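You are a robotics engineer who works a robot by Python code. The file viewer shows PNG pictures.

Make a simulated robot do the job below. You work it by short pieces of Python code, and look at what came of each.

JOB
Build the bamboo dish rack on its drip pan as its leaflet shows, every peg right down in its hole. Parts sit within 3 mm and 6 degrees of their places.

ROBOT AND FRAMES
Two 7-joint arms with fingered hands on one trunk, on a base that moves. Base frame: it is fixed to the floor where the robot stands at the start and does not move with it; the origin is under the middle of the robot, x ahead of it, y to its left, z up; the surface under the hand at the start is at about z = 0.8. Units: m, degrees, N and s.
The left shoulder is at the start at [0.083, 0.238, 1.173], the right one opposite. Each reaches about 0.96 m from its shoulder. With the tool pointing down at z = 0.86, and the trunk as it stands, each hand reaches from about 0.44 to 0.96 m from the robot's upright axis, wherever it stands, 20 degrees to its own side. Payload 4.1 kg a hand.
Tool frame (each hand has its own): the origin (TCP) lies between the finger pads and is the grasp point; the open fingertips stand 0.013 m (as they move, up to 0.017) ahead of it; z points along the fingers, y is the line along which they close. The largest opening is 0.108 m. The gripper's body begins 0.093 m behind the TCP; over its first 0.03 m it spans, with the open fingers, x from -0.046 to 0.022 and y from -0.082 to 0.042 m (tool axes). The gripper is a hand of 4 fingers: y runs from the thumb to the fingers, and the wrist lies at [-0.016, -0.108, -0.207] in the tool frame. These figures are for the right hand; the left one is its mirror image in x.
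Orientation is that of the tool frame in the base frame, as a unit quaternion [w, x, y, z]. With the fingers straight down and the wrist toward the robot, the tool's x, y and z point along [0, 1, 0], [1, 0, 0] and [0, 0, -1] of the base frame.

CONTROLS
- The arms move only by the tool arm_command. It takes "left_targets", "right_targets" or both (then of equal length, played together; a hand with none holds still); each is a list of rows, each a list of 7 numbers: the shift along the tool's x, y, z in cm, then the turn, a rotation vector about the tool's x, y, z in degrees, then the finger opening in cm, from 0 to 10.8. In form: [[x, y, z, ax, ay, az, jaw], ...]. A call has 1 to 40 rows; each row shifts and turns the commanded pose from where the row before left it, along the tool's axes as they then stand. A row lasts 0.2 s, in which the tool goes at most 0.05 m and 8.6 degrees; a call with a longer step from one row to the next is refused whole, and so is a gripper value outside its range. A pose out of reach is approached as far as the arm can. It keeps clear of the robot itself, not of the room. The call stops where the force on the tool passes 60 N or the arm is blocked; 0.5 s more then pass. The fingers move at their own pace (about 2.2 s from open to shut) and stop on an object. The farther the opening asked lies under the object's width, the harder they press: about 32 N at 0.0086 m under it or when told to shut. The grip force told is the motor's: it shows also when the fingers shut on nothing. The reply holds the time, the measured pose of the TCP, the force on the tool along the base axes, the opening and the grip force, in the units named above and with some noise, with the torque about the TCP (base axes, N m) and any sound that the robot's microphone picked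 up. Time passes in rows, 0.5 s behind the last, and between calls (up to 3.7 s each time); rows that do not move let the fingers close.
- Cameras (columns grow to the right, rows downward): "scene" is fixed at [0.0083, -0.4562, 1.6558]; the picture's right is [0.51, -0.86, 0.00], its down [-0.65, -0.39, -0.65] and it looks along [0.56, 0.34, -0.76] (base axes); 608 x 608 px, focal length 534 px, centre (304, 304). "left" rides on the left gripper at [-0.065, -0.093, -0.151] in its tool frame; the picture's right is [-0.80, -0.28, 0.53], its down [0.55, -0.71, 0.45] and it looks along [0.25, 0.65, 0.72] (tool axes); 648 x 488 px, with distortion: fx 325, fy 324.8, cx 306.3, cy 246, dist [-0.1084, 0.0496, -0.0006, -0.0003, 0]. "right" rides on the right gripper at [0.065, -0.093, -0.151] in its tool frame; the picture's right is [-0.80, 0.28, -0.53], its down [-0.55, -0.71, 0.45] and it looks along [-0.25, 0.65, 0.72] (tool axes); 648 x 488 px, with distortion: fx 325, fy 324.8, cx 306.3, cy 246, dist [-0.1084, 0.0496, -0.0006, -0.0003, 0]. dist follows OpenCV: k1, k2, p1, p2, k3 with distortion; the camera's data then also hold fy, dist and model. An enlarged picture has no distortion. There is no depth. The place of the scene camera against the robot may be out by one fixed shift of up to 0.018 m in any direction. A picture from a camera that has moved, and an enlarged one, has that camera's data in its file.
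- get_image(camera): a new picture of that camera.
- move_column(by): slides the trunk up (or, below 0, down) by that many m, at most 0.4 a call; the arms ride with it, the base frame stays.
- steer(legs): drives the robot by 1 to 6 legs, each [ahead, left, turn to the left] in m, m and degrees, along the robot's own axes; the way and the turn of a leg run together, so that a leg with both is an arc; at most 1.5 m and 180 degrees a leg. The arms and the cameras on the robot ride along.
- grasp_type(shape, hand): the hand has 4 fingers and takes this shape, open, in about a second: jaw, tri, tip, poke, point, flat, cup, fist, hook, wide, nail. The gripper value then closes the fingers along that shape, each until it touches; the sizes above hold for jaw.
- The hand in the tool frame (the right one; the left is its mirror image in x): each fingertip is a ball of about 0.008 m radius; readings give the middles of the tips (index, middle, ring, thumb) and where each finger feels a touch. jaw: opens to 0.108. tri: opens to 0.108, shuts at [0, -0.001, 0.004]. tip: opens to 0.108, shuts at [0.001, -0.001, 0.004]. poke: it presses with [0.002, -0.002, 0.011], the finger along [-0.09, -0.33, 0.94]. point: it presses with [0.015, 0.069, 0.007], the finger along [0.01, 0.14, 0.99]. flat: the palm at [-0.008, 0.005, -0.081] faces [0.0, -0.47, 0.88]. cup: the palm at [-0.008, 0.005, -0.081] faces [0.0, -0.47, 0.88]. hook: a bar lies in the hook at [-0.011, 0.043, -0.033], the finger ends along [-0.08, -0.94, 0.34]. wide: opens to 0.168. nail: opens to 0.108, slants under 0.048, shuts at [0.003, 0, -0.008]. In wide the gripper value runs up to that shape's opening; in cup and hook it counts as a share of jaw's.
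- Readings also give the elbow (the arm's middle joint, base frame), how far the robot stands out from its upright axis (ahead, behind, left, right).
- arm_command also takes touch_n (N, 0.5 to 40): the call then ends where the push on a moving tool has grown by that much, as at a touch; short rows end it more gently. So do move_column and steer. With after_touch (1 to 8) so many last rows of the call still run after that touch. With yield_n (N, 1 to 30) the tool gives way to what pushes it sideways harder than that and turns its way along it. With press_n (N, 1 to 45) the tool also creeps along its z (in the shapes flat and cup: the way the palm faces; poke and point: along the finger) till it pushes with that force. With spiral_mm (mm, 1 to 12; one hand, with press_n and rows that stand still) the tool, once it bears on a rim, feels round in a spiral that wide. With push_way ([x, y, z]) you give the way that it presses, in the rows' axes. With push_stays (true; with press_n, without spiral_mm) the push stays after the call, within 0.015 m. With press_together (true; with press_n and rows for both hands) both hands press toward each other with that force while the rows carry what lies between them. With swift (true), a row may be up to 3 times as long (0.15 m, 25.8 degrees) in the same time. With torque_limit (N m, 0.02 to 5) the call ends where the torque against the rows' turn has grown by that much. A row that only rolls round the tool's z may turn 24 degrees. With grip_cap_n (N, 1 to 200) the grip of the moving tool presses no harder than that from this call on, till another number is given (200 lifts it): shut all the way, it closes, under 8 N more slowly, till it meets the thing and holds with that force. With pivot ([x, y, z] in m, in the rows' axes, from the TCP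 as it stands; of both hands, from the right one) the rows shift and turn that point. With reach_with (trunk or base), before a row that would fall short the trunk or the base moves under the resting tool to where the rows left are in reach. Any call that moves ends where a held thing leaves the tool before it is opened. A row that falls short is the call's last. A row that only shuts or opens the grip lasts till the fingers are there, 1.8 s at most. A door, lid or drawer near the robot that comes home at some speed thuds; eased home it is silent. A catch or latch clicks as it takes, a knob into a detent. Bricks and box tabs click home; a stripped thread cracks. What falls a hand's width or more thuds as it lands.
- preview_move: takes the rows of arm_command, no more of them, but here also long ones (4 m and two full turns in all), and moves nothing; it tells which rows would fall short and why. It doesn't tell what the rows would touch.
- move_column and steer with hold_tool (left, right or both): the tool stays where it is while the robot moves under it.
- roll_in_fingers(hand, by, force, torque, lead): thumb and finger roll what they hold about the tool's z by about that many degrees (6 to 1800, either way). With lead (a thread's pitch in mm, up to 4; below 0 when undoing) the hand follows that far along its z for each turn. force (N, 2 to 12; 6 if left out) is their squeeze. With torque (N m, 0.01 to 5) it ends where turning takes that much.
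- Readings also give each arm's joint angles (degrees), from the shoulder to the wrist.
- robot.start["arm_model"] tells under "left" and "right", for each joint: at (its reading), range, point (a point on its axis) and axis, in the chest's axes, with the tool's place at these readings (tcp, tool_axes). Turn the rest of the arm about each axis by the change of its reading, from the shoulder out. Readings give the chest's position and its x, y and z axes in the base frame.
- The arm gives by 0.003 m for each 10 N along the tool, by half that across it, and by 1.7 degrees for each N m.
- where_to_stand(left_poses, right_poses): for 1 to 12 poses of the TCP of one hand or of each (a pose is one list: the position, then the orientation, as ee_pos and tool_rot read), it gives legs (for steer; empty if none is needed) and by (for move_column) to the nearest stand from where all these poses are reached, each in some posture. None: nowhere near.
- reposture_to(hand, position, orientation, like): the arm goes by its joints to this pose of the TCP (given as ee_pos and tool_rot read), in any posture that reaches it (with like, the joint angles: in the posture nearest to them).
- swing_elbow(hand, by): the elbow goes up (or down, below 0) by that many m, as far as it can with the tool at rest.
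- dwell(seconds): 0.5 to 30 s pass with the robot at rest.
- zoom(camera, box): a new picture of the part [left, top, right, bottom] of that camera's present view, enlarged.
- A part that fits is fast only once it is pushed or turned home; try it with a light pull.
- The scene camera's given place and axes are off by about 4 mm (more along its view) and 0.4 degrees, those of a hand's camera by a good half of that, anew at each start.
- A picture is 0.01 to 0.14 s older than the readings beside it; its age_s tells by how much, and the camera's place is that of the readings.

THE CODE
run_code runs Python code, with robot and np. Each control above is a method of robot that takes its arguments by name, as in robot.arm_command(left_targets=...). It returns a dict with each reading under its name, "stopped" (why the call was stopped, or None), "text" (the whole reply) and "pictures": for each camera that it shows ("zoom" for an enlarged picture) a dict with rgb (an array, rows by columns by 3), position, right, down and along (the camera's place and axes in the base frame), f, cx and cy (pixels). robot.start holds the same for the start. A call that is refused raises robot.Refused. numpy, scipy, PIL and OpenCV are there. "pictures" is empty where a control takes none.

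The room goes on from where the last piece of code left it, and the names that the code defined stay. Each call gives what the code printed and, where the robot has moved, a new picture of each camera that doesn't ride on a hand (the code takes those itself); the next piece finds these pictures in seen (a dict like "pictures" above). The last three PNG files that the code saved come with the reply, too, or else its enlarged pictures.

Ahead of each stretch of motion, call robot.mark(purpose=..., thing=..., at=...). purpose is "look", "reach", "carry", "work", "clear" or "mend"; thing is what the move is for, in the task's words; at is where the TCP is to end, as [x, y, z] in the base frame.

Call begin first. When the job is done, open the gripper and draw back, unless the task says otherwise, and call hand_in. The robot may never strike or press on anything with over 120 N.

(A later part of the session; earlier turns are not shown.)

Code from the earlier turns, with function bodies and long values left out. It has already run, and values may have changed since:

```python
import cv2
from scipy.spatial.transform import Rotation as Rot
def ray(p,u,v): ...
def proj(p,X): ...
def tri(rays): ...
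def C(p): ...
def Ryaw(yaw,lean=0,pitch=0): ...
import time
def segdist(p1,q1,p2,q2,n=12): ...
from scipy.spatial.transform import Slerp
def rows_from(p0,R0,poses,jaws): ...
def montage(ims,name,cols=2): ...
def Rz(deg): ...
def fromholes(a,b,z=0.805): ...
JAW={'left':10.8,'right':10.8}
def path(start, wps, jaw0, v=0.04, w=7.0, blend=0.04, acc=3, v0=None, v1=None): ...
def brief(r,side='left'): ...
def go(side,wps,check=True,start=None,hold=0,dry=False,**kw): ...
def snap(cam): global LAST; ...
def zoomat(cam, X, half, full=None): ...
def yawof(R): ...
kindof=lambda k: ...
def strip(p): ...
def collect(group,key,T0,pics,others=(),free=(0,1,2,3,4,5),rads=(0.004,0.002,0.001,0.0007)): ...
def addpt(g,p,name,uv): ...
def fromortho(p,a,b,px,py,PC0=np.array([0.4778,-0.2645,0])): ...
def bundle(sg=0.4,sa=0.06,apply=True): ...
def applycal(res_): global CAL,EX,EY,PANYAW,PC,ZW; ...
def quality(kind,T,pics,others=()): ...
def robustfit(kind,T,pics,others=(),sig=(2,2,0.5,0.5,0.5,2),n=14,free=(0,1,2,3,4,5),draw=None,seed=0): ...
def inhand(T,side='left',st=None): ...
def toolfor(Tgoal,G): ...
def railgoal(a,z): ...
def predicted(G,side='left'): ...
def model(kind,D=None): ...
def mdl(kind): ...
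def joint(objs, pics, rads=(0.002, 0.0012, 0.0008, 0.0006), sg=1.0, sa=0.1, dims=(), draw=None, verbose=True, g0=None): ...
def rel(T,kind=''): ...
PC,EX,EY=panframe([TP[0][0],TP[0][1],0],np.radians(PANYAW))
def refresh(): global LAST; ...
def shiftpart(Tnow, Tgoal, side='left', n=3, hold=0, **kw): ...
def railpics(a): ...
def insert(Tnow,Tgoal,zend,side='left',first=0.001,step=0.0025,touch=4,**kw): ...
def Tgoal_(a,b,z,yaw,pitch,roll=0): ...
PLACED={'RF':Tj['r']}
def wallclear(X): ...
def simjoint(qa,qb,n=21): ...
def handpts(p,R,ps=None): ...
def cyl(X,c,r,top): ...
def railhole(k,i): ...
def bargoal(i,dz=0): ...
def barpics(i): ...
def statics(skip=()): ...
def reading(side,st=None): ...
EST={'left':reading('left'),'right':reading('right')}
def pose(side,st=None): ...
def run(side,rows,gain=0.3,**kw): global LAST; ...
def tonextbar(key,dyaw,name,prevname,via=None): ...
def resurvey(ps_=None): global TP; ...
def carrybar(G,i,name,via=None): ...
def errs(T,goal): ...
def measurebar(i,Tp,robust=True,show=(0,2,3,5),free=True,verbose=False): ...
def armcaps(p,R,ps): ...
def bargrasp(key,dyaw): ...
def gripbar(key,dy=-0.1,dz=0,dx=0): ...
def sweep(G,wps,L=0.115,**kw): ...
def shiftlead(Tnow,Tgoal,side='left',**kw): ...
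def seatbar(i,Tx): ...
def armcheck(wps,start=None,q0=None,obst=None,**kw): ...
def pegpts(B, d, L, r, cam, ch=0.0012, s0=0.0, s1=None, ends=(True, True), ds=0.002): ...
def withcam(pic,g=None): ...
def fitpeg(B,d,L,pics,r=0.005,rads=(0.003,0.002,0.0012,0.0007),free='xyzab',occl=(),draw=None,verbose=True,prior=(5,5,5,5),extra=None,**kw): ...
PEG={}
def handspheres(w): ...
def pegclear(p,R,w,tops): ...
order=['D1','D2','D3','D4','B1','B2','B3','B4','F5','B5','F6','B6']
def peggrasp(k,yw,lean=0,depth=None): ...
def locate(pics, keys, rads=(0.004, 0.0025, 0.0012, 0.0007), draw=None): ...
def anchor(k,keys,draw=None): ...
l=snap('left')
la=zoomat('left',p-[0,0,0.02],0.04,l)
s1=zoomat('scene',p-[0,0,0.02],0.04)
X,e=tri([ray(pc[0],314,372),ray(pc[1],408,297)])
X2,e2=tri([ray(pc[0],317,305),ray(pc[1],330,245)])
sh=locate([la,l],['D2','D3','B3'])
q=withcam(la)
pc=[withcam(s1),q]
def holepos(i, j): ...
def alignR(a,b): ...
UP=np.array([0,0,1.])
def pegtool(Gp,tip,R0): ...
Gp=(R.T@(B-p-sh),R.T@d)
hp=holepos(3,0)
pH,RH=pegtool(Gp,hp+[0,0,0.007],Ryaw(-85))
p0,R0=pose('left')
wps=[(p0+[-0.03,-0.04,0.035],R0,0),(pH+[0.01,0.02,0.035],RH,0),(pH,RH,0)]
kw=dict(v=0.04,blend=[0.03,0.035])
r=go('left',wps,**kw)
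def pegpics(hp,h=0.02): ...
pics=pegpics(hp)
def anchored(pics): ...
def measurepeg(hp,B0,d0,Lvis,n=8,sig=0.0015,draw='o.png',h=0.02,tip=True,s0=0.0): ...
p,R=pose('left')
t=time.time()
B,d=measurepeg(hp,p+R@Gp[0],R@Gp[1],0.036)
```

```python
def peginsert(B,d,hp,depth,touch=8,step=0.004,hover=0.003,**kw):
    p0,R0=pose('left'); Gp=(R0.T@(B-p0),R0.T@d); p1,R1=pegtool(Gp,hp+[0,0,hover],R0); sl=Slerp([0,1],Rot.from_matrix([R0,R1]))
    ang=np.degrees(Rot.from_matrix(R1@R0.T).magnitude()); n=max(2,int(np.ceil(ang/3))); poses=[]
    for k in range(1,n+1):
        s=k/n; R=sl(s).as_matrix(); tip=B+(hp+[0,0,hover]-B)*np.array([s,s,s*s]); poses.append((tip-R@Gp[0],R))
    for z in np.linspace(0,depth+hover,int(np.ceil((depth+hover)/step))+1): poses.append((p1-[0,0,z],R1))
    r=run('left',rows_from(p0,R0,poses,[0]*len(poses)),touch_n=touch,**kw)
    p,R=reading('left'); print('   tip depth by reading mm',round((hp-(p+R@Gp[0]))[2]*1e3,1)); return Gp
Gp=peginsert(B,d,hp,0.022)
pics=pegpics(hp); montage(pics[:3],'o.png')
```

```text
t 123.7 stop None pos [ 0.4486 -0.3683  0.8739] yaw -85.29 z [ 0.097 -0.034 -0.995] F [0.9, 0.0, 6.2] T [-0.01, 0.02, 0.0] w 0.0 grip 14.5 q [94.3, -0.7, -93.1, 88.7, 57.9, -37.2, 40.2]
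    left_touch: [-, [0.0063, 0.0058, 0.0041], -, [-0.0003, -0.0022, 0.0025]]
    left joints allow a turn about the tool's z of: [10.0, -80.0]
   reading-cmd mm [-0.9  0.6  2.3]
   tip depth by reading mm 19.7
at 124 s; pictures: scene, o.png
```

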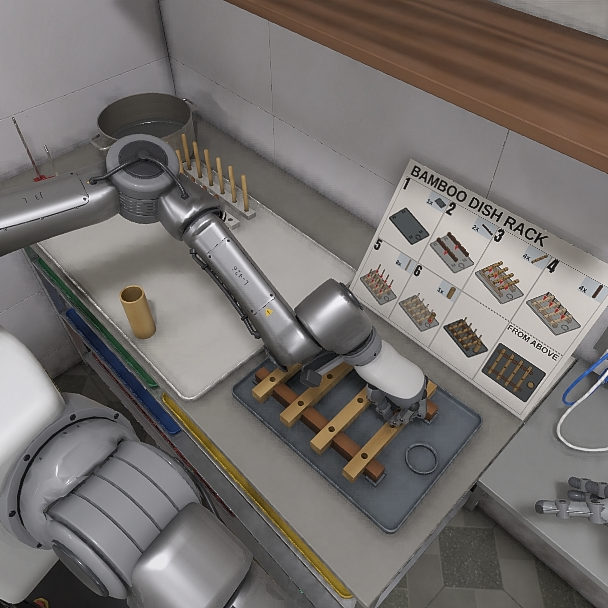

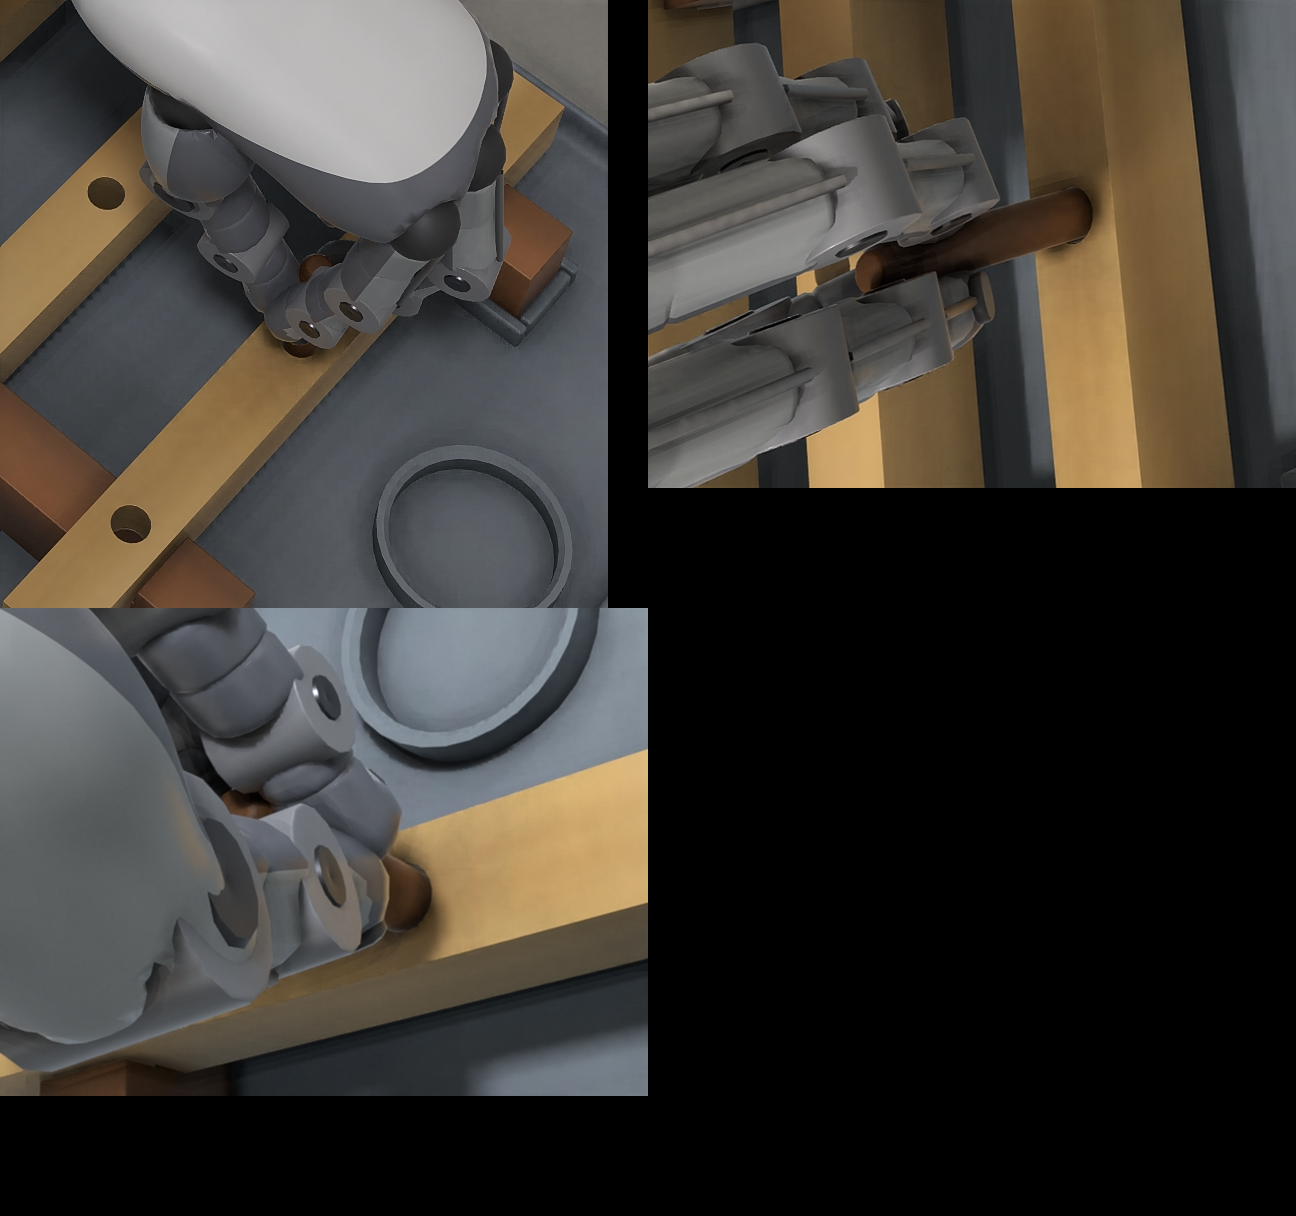

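```python
pc=anchored(pics); top0=tri([ray(pc[0],316,270),ray(pc[1],221,271)]); print(top0,(top0[0]-hp)*1e3)
p0,R0=pose('left'); dz=R0.T@np.array([0,0,-0.1])
r=run('left',[[*map(float,dz),0,0,0,0]]*2+[[0,0,0,0,0,0,0]]*2)
pics2=pegpics(hp); montage([pics[1],pics2[1],pics[0],pics2[0]],'o.png')
```

```text
cams {'L': [-0.5, -0.6, 1.4], 'R': [0.6, 1.1, 0.4]}
(array([ 0.4519, -0.3716,  0.8826]), [0.0005460955234736281, 0.0005460955234737082]) [ 0.244   0.2768 41.0654]
t 125.0 stop None pos [ 0.4483 -0.3691  0.8735] yaw -85.29 z [ 0.097 -0.034 -0.995] F [0.1, 0.3, 7.8] T [-0.01, 0.01, 0.01] w 0.0008 grip 14.7 q [94.2, -1.0, -93.2, 88.4, 57.9, -37.1, 40.0]
    left_mean force: [0.09, 0.51, 7.23]
    left_touch: [-, [0.0067, 0.0048, 0.0027], -, [-0.001, -0.002, 0.0032]]
    right_mean force: [-0.25, 0.11, -0.32]
    left joints allow a turn about the tool's z of: [10.0, -80.0]
   reading-cmd mm [-0.9 -0.4  3.2]
at 125 s; pictures: scene, o.png
```

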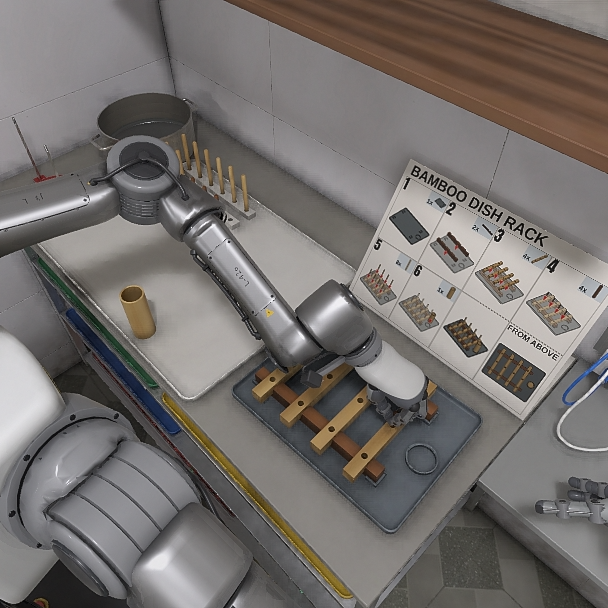

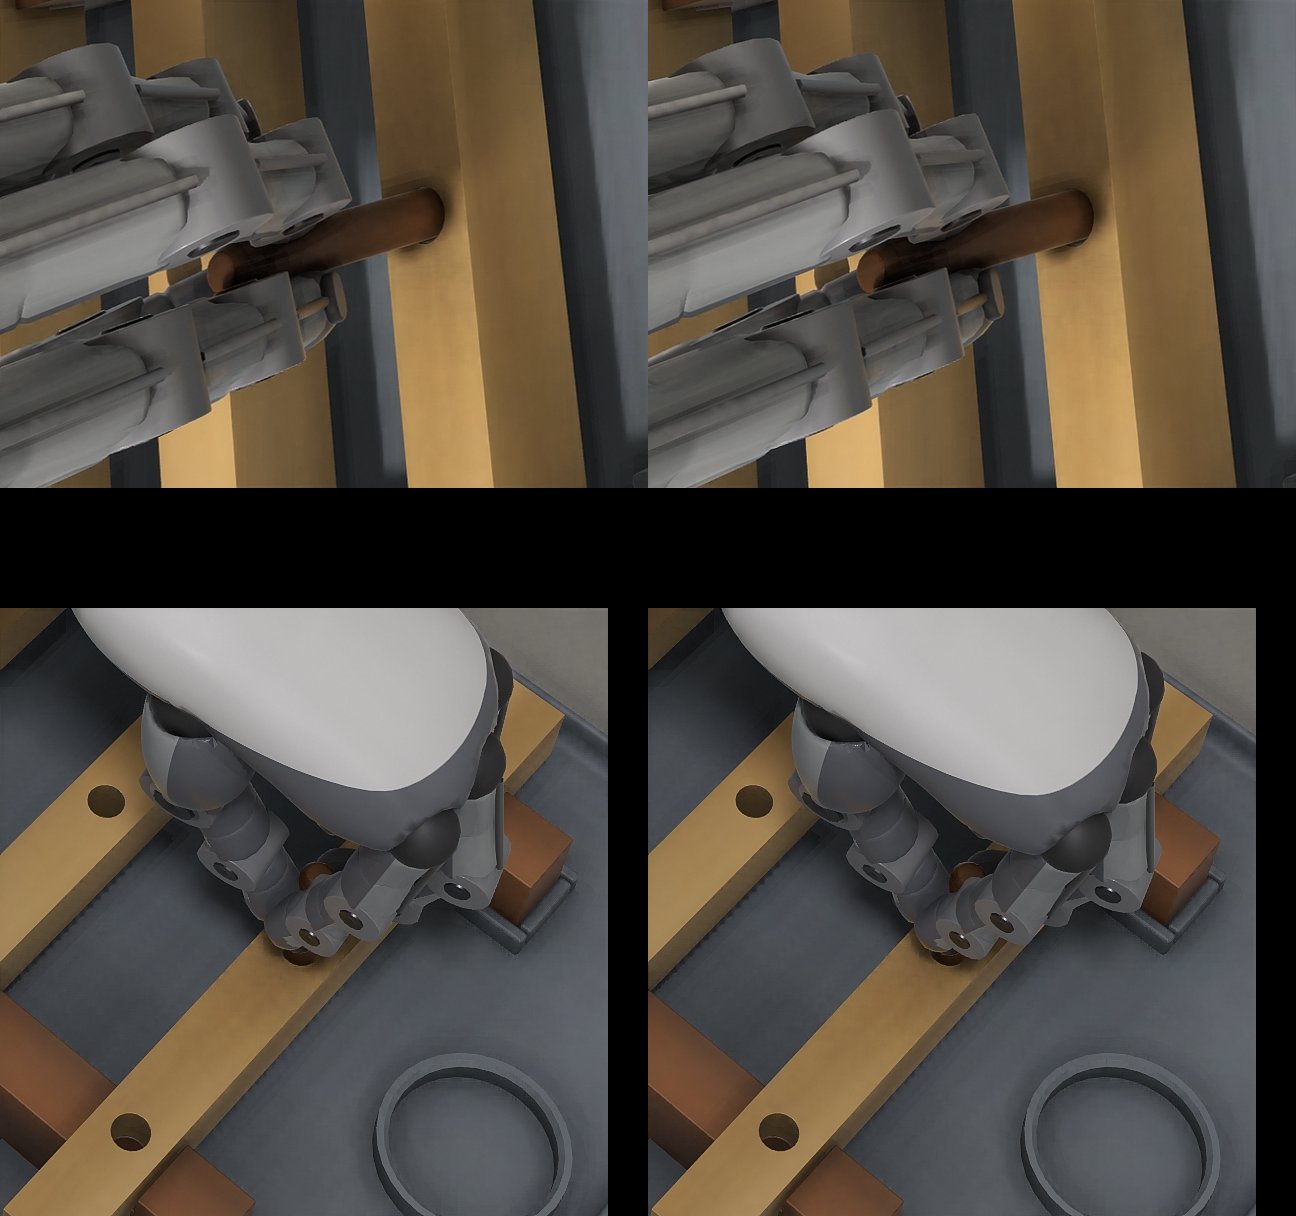

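```python
l=snap('left'); ha=zoomat('left',holepos(2,0),0.012,l); hb=zoomat('left',holepos(2,-1),0.012,l); hc=zoomat('scene',holepos(3,-1),0.01); 
ims=[]
for pic,h_ in ((ha,holepos(2,0)),(hb,holepos(2,-1)),(hc,holepos(3,-1))):
    q=withcam(pic); c=proj(q,h_); im=np.asarray(pic['rgb']).astype(np.float32); v=h_-q['position']; print(np.degrees(np.arctan2(-v[2],np.hypot(*v[:2]))))
    s=int(0.009*q['f']/np.linalg.norm(v)); M=np.array([[300/s,0,300-c[0]*300/s],[0,300/s,300-c[1]*300/s]])
    im=cv2.warpAffine(np.clip((im/255)**0.55*255,0,255).astype(np.uint8),M,(600,600),flags=cv2.INTER_CUBIC); ims.append(im)
montage(ims,'o.png')
```

```text
58.253171629677766
78.81779676535953
64.59559060119716
at 125 s; pictures: o.png
```

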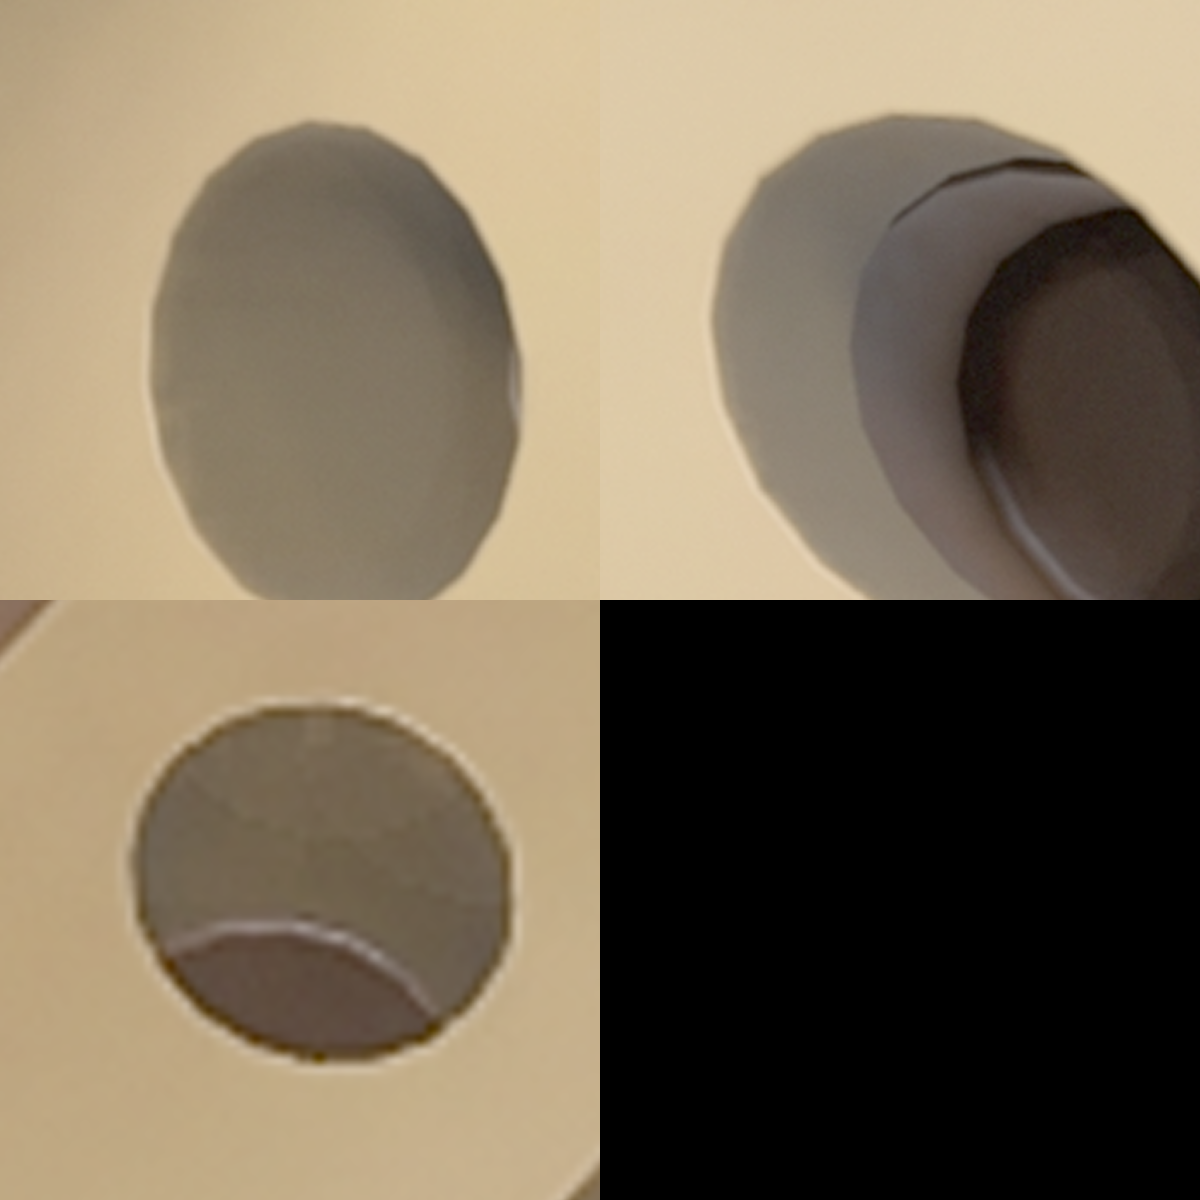

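```python
EST['left']=(reading('left')[0]*0.5+EST['left'][0]*0.5,EST['left'][1]); p0,R0=pose('left')
robot.mark(purpose='clear',thing='first dark peg',at=(p0+[0,0,0.05]).tolist())
run('left',[[0,0,0,0,0,0,2.2]])
p0,R0=pose('left'); r=go('left',[(p0+[0,0,0.04],R0,3.0),(p0+[0.05,0.1,0.065],Ryaw(-90),5.0)],v=0.035,acc=2,blend=0.03)
pg,Rg=peggrasp('D2',-95)
robot.mark(purpose='reach',thing='second dark peg',at=pg.tolist())
r=robot.grasp_type(shape='tip',hand='left'); LAST=r; JAW['left']=10.8; brief(r); print(r['left_fingertips'])
l=snap('left'); s1=zoomat('scene',pose('left')[0]+[0,0,0.03],0.1); rr=zoomat('right',hp+[0,0,0.02],0.04); ss=zoomat('scene',hp+[0,0,0.02],0.03); montage([l,s1,rr,ss],'o.png')
```

```text
t 127.6 stop None pos [ 0.4489 -0.3697  0.8741] yaw -85.29 z [ 0.097 -0.032 -0.995] F [0.3, -0.5, -0.2] T [-0.01, 0.01, 0.02] w 0.0231 grip 0.0 q [94.4, -0.9, -93.1, 88.4, 58.3, -37.3, 39.9]
    left_mean force: [-0.14, 0.18, 0.38]
    right_mean force: [-0.1, -0.11, -0.34]
    left joints allow a turn about the tool's z of: [10.0, -80.0]
   reading-cmd mm [ 0.3 -0.7  1.7]
t 129.5 stop None pos [ 0.4998 -0.2687  0.9337] yaw -90.11 z [-0.002  0.002 -1.   ] F [0.1, -0.2, 0.3] T [-0.01, 0.01, -0.02] w 0.0481 grip 0.1 q [97.6, 15.2, -88.6, 96.7, 85.8, -36.9, 14.6]
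    left joints allow a turn about the tool's z of: [80.0, -150.0]
   reading-cmd mm [ 1.1  0.5 -4.2]
   rows 7 err mm [ 0.33  0.14 -1.26] deg [ 0.03  0.03 -0.03]
t 130.4 stop None pos [ 0.5    -0.2685  0.9336] yaw -90.11 z [-0.002  0.004 -1.   ] F [0.4, 0.0, -0.1] T [0.01, -0.02, -0.01] w 0.1034 grip 0.0 q [97.6, 15.2, -88.7, 96.7, 85.8, -36.9, 14.7]
[[-0.0008, 0.0576, 0.004], [0.0095, -0.0041, -0.0465], [0.0276, -0.0079, -0.0551], [0.0069, -0.0604, 0.0018]]
at 130 s; pictures: scene, o.png
```

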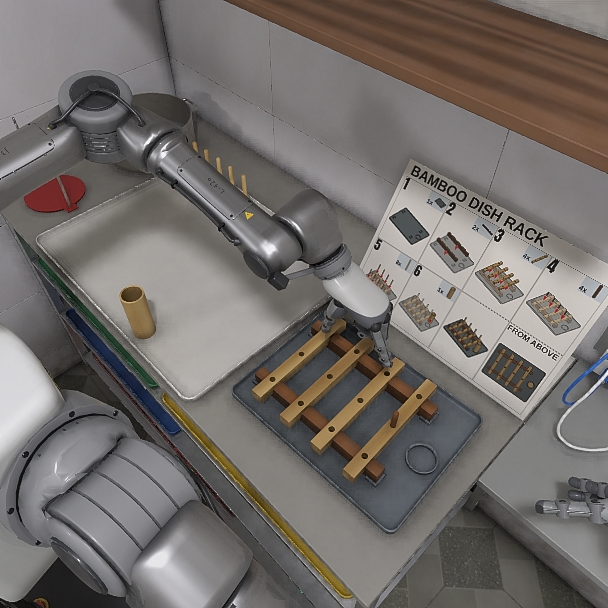

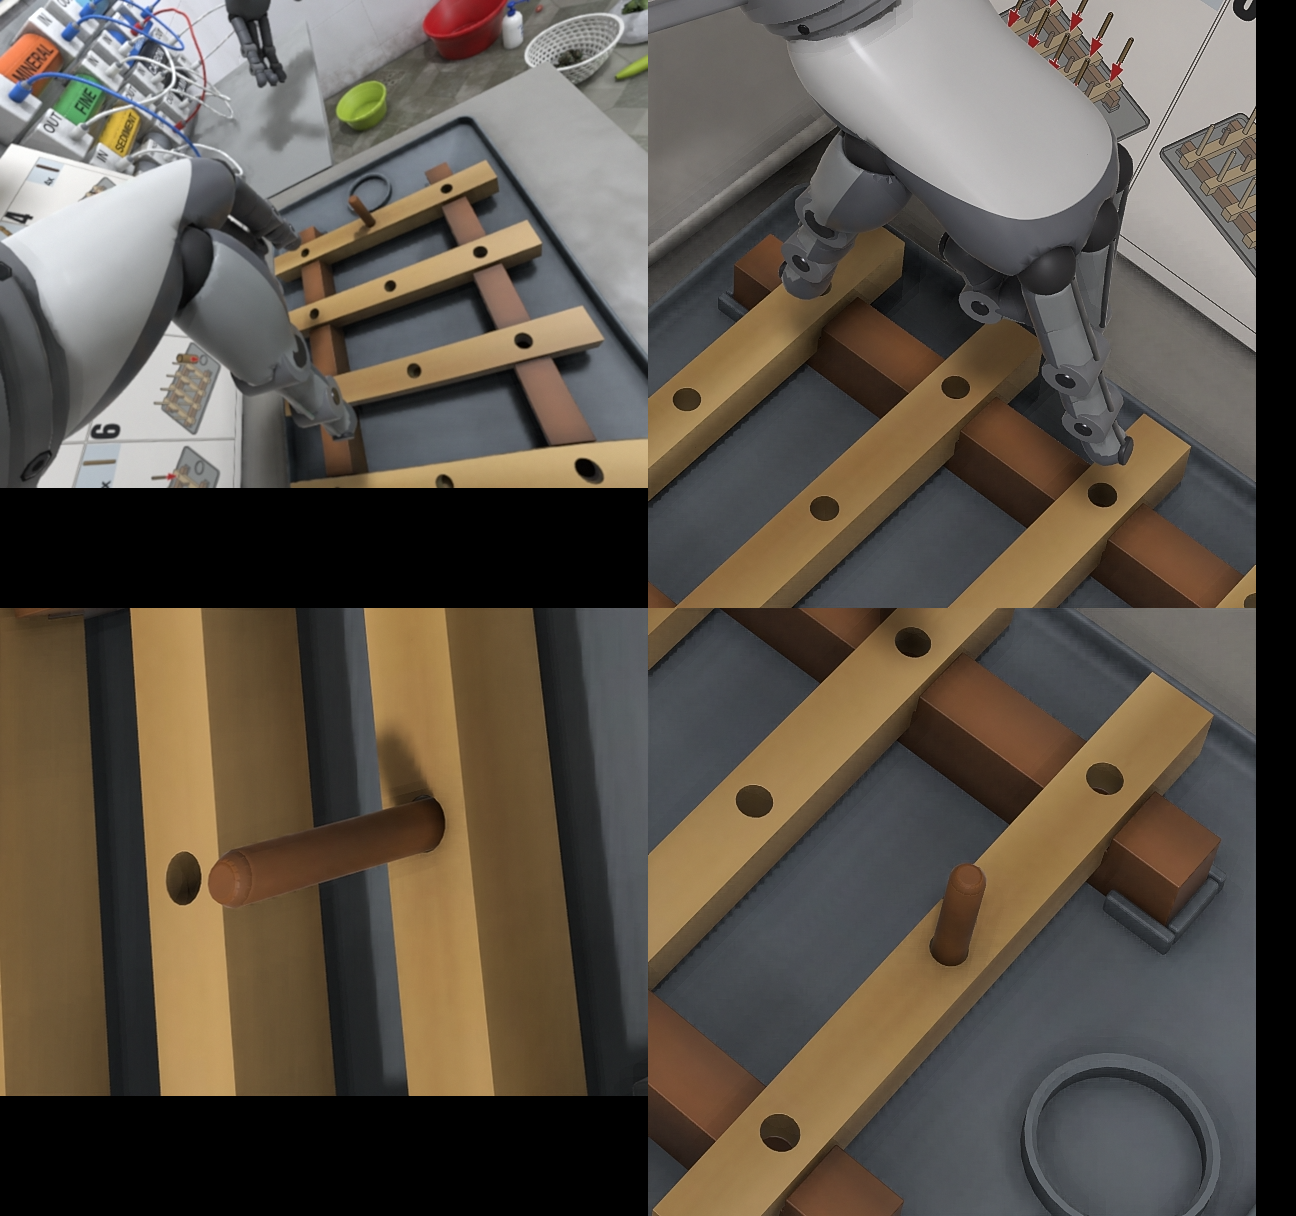

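```python
def handspheres(w):
    S=[]; h=w/2
    chains=[[((-0.001,h+0.008,0.004),0.0085),((-0.002,h+0.0145,-0.012),0.0095),((-0.004,0.8*h+0.024,-0.036),0.011),((-0.011,0.034,-0.11),0.012)],
            [((0.0095,-0.004,-0.0465),0.0085),((0.01,0.01,-0.032),0.0095),((0.011,0.035,-0.036),0.011),((0.012,0.034,-0.11),0.012)],
            [((0.0276,-0.008,-0.055),0.0085),((0.028,0.006,-0.04),0.0095),((0.030,0.031,-0.042),0.011),((0.034,0.034,-0.11),0.012)],
            [((0.001,-h-0.008,0.003),0.0085),((0.001,-h-0.0145,-0.017),0.011),((0,-0.6*h-0.0285,-0.048),0.014),((0,-0.029-0.2*h,-0.08),0.016)]]
    for ch in chains:
        for (a,ra),(b,rb) in zip(ch,ch[1:]):
            for s in np.linspace(0,1,5): S.append((np.array(a)*(1-s)+np.array(b)*s,ra*(1-s)+rb*s))
    return np.array([s[0] for s in S]),np.array([s[1] for s in S])
def peggrasp(k,yw,lean=0,depth=None):
    R=Ryaw(yw,lean); depth=depth or (0.007 if k[0]=='D' else 0.016)
    c=PEG[k]-[0,0,depth+0.004]; return c-R@np.array([-0.0005,-0.001,0.004]),R
LEFTP=order[1:]
for k in ('D2','D3','D4'):
    tops=[PEG[j] for j in order[order.index(k)+1:]]
    for lean in (0,8,15,22): print(k,lean,[(yw,int(pegclear(*peggrasp(k,yw,lean),0.024,tops)*1e3)) for yw in (-100,-92,-85,-78,-70,-62)])
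```

```text
D2 0 [(-100, 6), (-92, 4), (-85, 2), (-78, 0), (-70, -5), (-62, -10)]
D2 8 [(-100, 7), (-92, 8), (-85, 8), (-78, 5), (-70, 1), (-62, -3)]
D2 15 [(-100, 8), (-92, 9), (-85, 11), (-78, 11), (-70, 7), (-62, 3)]
D2 22 [(-100, 8), (-92, 10), (-85, 13), (-78, 15), (-70, 14), (-62, 9)]
D3 0 [(-100, 6), (-92, 4), (-85, 2), (-78, 0), (-70, -5), (-62, -10)]
D3 8 [(-100, 7), (-92, 8), (-85, 8), (-78, 5), (-70, 1), (-62, -3)]
D3 15 [(-100, 8), (-92, 9), (-85, 11), (-78, 11), (-70, 7), (-62, 3)]
D3 22 [(-100, 8), (-92, 10), (-85, 13), (-78, 15), (-70, 14), (-62, 9)]
D4 0 [(-100, -7), (-92, -4), (-85, -1), (-78, 0), (-70, -5), (-62, -10)]
D4 8 [(-100, -3), (-92, 0), (-85, 4), (-78, 5), (-70, 1), (-62, -3)]
D4 15 [(-100, 1), (-92, 6), (-85, 9), (-78, 11), (-70, 7), (-62, 3)]
D4 22 [(-100, 5), (-92, 9), (-85, 12), (-78, 15), (-70, 14), (-62, 9)]
at 130 s; pictures: none, as the robot has not moved
```

```python
def neighbours(k): return sorted(LEFTP,key=lambda j:np.linalg.norm(PEG[j][:2]-PEG[k][:2]))[:5]
def reachpeg(k,yw,lean,name,first=(),op=2.3,app=(-0.04,-0.02,0.045)):
    pg,Rg=peggrasp(k,yw,lean); p0,R0=pose('left'); hov=0.024 if k[0]=='D' else 0.033
    wps=list(first)+[(pg+np.array(app)+[0,0,hov-0.024],Rg,op+0.1),(pg+[0,0,hov],Rg,op)]; kw=dict(v=0.042,blend=[0.035]*len(first)+[0.04])
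    poses,js=path((p0,R0),wps,JAW['left'],**kw); cl=min(pegclear(p,R,0.026,[PEG[j] for j in LEFTP]) for p,R in poses); print('clear',round(cl,4)); assert cl>0.003
    robot.mark(purpose='reach',thing=name,at=pg.tolist())
    r=go('left',wps,**kw); return pg,Rg
def downpeg(k,pg,Rg,op=2.3):
    p0,R0=pose('left')
    r=go('left',[(np.r_[pg[:2],p0[2]-0.008],Rg,op),(pg,Rg,op)],v=0.012,acc=1,blend=0.004); print(r['left_fingertips'])
    anchor(k,neighbours(k),draw='o.png'); print('off mm in tool',(Rg.T@(pg-pose('left')[0])*1e3).round(1))
pg,Rg=reachpeg('D2',-82,15,'second dark peg')
print(LAST['left_gripper_width']); anchor('D2',neighbours('D2'),draw='o2.png')
```

```text
clear 0.0123
t 134.3 stop None pos [0.7651 0.2297 0.8796] yaw -82.03 z [ 0.252  0.034 -0.967] F [-0.7, -0.2, 0.2] T [0.04, 0.0, 0.01] w 0.0243 grip 0.1 q [76.9, 55.7, -80.7, 79.0, 116.4, -43.7, -60.9]
    left joints allow a turn about the tool's z of: [130.0, -20.0]
   reading-cmd mm [-1.1 -0.6 -1.4]
   rows 17 err mm [-0.33 -0.19 -0.42] deg [-0.04  0.07 -0.01]
0.0243
camera shift mm [ 1.38 -1.06 -0.37] n 365 med 0.17
true tcp [0.7665 0.2286 0.8792] est [0.7659 0.2301 0.8806]
at 134 s; pictures: scene, o2.png
```

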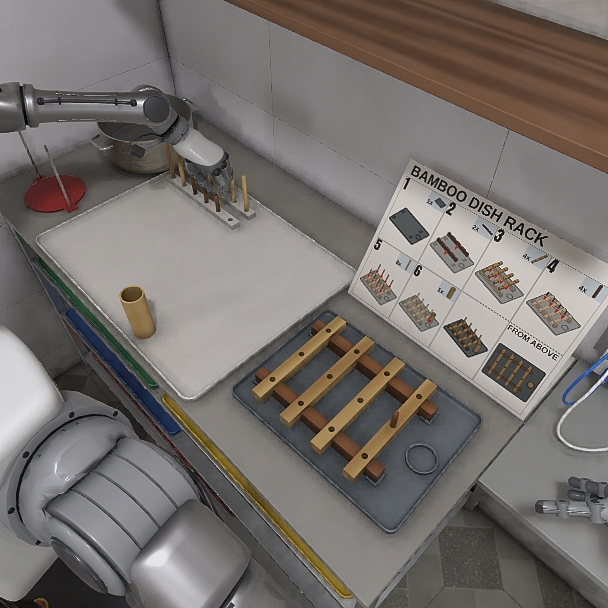

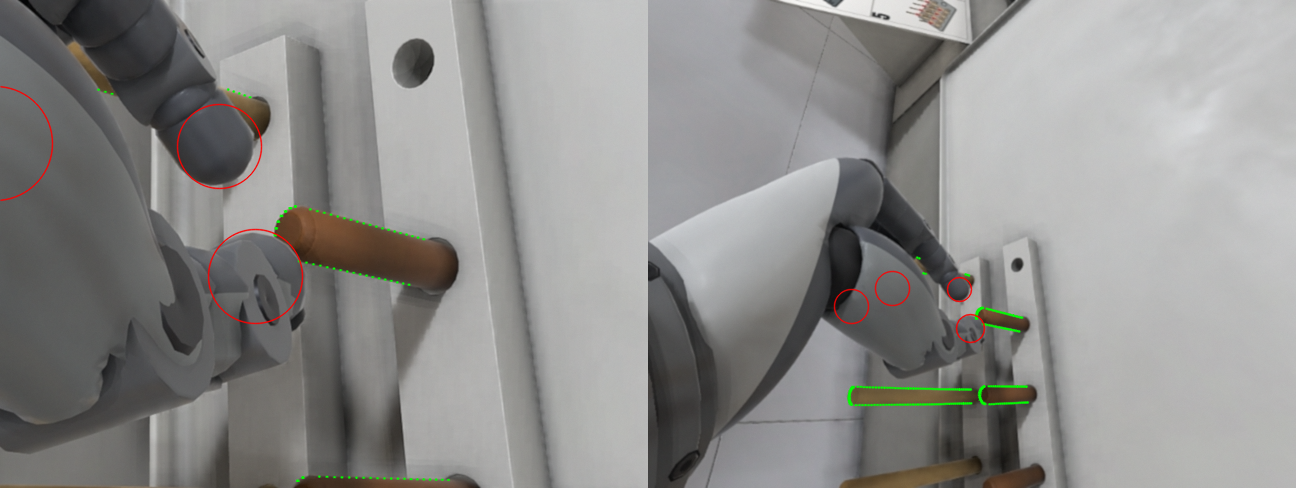

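```python
downpeg('D2',pg,Rg)
```

```text
t 135.4 stop None pos [0.7653 0.2328 0.8585] yaw -82.10 z [ 0.26   0.04  -0.965] F [-0.4, -0.4, 0.3] T [0.0, -0.01, 0.03] w 0.0213 grip 0.0 q [74.9, 54.7, -80.7, 78.2, 115.1, -42.3, -61.8]
    left joints allow a turn about the tool's z of: [70.0, -20.0]
   reading-cmd mm [-0.9  2.5  1.5]
   rows 3 err mm [-0.27  0.74  0.45] deg [ 0.07 -0.06 -0.03]
[[0.0006, 0.0182, 0.0041], [0.0085, -0.0044, -0.0511], [0.0269, -0.0076, -0.0612], [0.0007, -0.0201, 0.0028]]
camera shift mm [ 2.69 -1.67 -1.45] n 354 med 0.20
true tcp [0.768  0.2311 0.8571] est [0.7659 0.2311 0.8574]
off mm in tool [-1.8  0.5 -0.4]
at 135 s; pictures: scene, o.png
```

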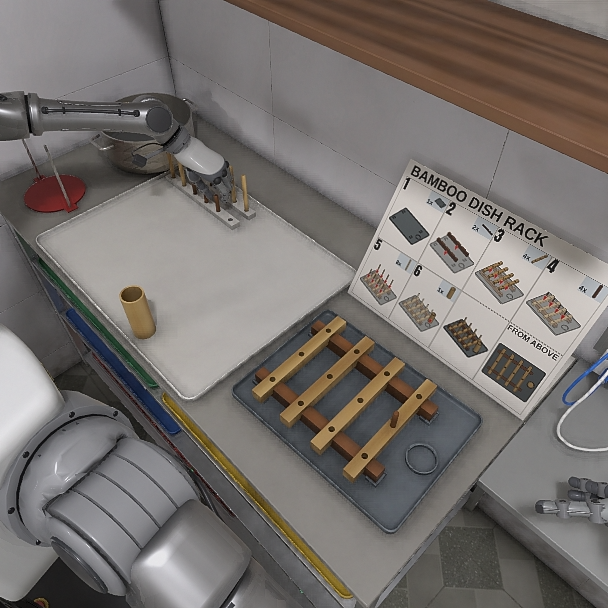

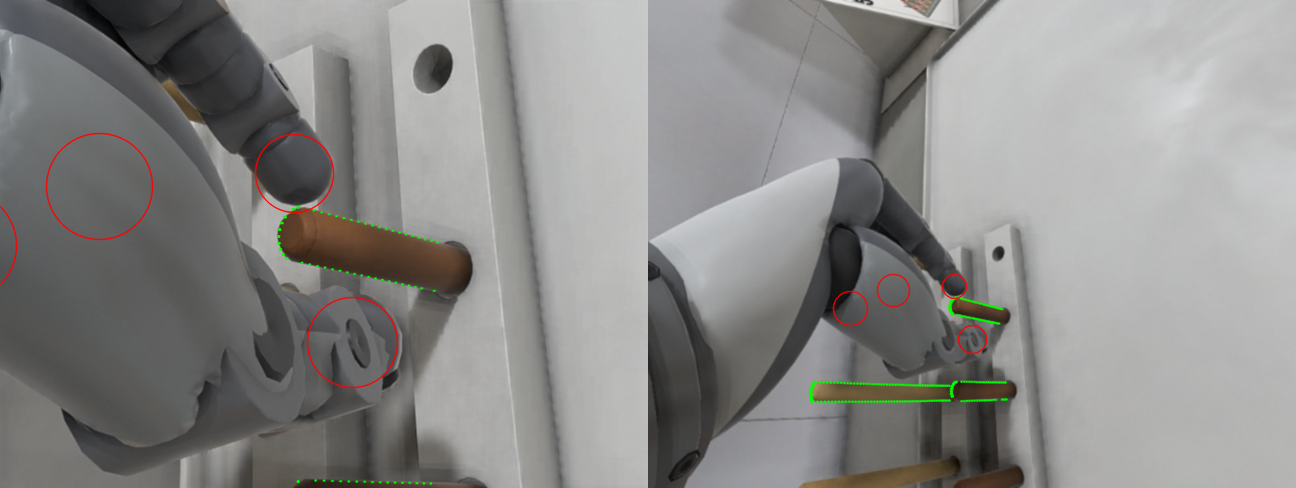

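```python
def closepeg(pg,Rg,k=0.65,cap=15):
    d=Rg.T@(pg-pose('left')[0])*100*k
    r=run('left',[[*map(float,d),0,0,0,1.9],[0,0,0,0,0,0,0]],grip_cap_n=cap); print(r['left_fingertips']); return r
r=closepeg(pg,Rg)
l=snap('left'); la=zoomat('left',PEG['D2']-[0,0,0.015],0.04,l); s1=zoomat('scene',PEG['D2'],0.04); montage([la,s1],'o.png')
```

```text
t 137.0 stop None pos [0.7644 0.2308 0.8584] yaw -82.10 z [ 0.26   0.04  -0.965] F [0.3, -0.5, -1.0] T [0.0, 0.0, 0.01] w 0.0066 grip 14.8 q [74.9, 54.9, -80.8, 78.6, 114.9, -42.0, -61.4]
    left_touch: [[-0.0015, 0.0057, 0.0036], -, -, [-0.001, -0.0048, 0.0034]]
    left joints allow a turn about the tool's z of: [80.0, -20.0]
   reading-cmd mm [-2.4  0.2  1.4]
[[-0.0011, 0.0095, 0.0034], [0.0091, -0.0037, -0.0558], [0.0274, -0.007, -0.0653], [-0.0002, -0.0104, 0.0034]]
at 137 s; pictures: scene, o.png
```

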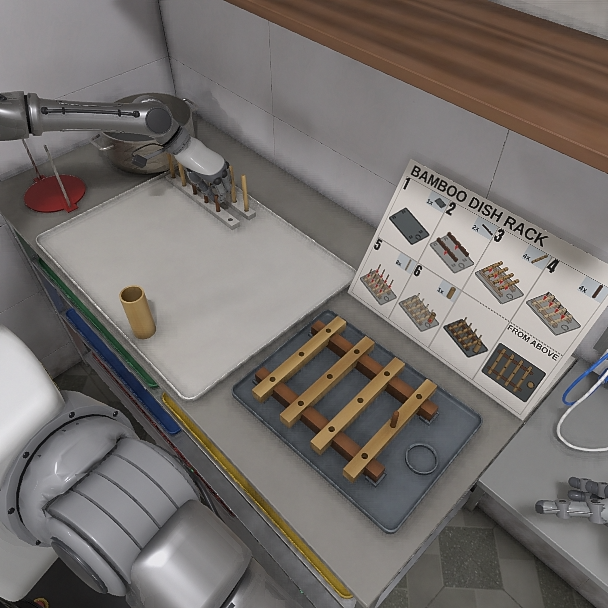

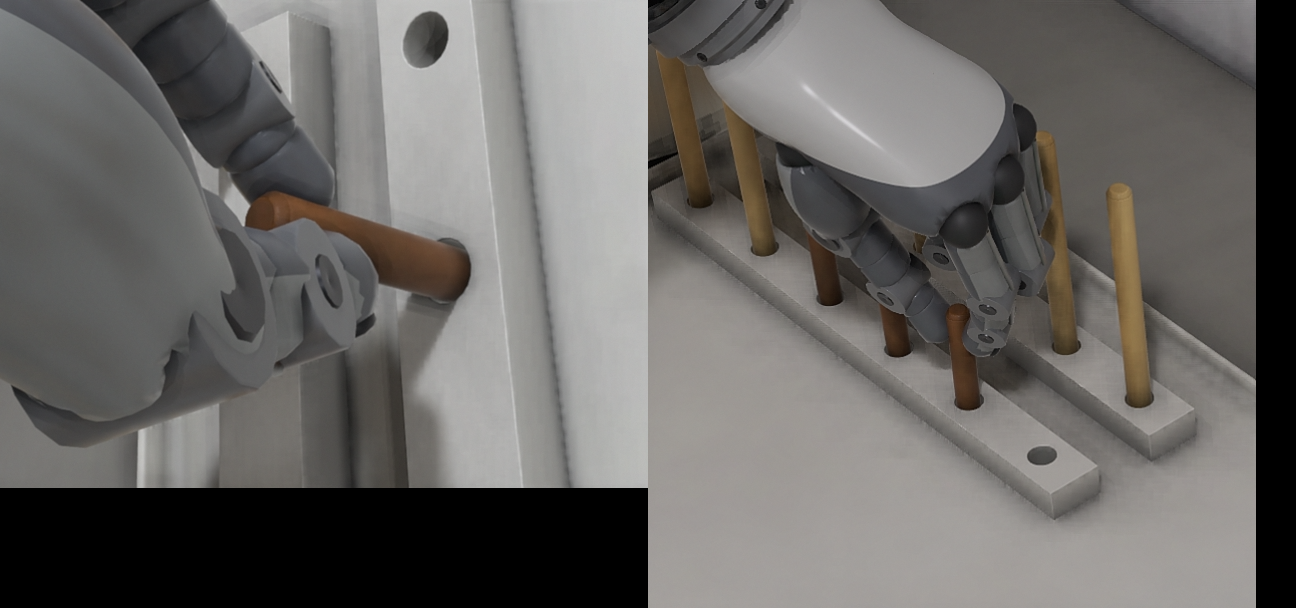

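```python
def peggrasp(k,yw,lean=0,depth=None):
    R=Ryaw(yw,lean); depth=depth or (0.007 if k[0]=='D' else 0.016)
    c=PEG[k]-[0,0,depth+0.004]; return c-R@np.array([-0.0007,0.0002,0.004]),R
def inhandpeg(k):
    l=snap('left'); la=zoomat('left',PEG[k]-[0,0,0.02],0.045,l); s1=zoomat('scene',np.r_[PEG[k][:2],0.85],0.04)
    sh=locate([la,l],[j for j in neighbours(k) if j!=k]) if len(LEFTP)>2 else np.zeros(3); q=withcam(la); q['position']=q['position']+sh
    Lv=PEG[k][2]-0.819-(0.01 if k[0]=='D' else 0.03)
    B,d,*_=fitpeg(np.r_[PEG[k][:2],0.819],UP,Lv,[withcam(s1),q],r=0.00485,free='xyab',ends=(False,False),s0=0.002,prior=(0.7,0.7,1,3))
    tip=B-d*0.014; p,R=pose('left')
    t=[np.array(x,float) for x in LAST.get('left_touch',[]) if x is not None and not isinstance(x,str) and len(x)==3]
    dt=R.T@d; tp=R.T@(tip-p)
    if len(t)==2:
        c=(t[0]+t[1])/2; off=c-(tp+dt*((c-tp)@dt)); print('   axis misses the touch middle by',(off*1e3).round(1)); tp=tp+0.6*off; EST['left']=(p-0.6*R@off,R)
    return tp,dt
def carrypeg(k,Gp,hp,yw,lean,name,out=(-0.03,-0.03,0.06),via=(),appr=(0.005,0.02,0.03),hover=0.007):
    pH,RH=pegtool(Gp,hp+[0,0,hover],Ryaw(yw,lean)); p0,R0=pose('left'); LEFTP.remove(k)
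    wps=[(p0+[0,0,0.035],R0,0),(p0+np.array(out),R0,0)]+list(via)+[(pH+np.array(appr),RH,0),(pH,RH,0)]; kw=dict(v=0.04,blend=[0.012,0.03]+[0.06]*len(via)+[0.03])
    poses,_=path((p0,R0),wps,0,**kw); others=[PEG[j] for j in LEFTP]+list(SET.values())
    cl=min(pegclear(p,R,0.01,others) for p,R in poses)
    ct=min(segdist(p+R@Gp[0],p,np.r_[t[:2],0.8],t)-0.01 for p,R in poses for t in others); print('clear',round(cl,4),round(ct,4)); assert cl>0.003 and ct>0.012
    robot.mark(purpose='carry',thing=name,at=(pH-[0,0,hover+(0.017 if k[0]=='D' else 0.026)]).tolist())
    r=go('left',wps,**kw); p,R=pose('left'); assert r['left_gripper_width']>0.003
    return measurepeg(hp,p+R@Gp[0],R@Gp[1],0.036 if k[0]=='D' else 0.075,n=8,sig=0.0015 if k[0]=='D' else 0.0025,h=0.02 if k[0]=='D' else 0.035)
SET={(3,0):holepos(3,0)+[0,0,0.041]}
print(LAST['left_touch'])
Gp=inhandpeg('D2'); print(Gp); hp=holepos(2,0)
B,d=carrypeg('D2',Gp,hp,-82,15,'second dark peg')
```

```text
[[-0.0015, 0.0057, 0.0036], None, None, [-0.001, -0.0048, 0.0034]]
camera shift mm [ 1.08 -1.79 -0.55] n 194 med 0.21
peg [0.7663 0.2314 0.819 ] tilt [-0.92 -2.05] r 4.85 L 35.0 [(0, 27, 0.14), (1, 23, 0.05)] 39
   axis misses the touch middle by [ 0.1 -0.   0. ]
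(array([-0.013 , -0.0011,  0.0508]), array([ 0.2405,  0.0312, -0.9702]))
clear 0.014 0.0355
t 141.5 stop None pos [ 0.466  -0.3005  0.9006] yaw -81.97 z [ 0.242  0.009 -0.97 ] F [-0.5, -0.2, -0.3] T [0.0, -0.02, -0.02] w 0.006 grip 14.5 q [87.6, 7.5, -87.4, 102.7, 44.7, -53.9, 42.4]
    left_touch: [[-0.0045, 0.0045, 0.0041], -, -, [-0.0019, -0.0036, 0.003]]
    left joints allow a turn about the tool's z of: [100.0, -90.0]
   reading-cmd mm [-0.5  3.1 -0.3]
   rows 20 err mm [-0.15  0.93 -0.1 ] deg [0.1  0.01 0.  ]
   cams {'L': [0.1, -0.1, 1.9], 'R': [0.4, 0.9, 0.5]}
peg [ 0.4662 -0.2993  0.8451] tilt [-1.32 -3.45] r 4.85 L 36.0 [(0, 42, 0.12), (1, 30, 0.27), (2, 43, 0.1)] 80
   tip - hole mm (a,b,z) [-1.01  4.83  3.57] tilt (a,b) [-0.57 -3.65]
at 141 s; pictures: scene, o.png
```

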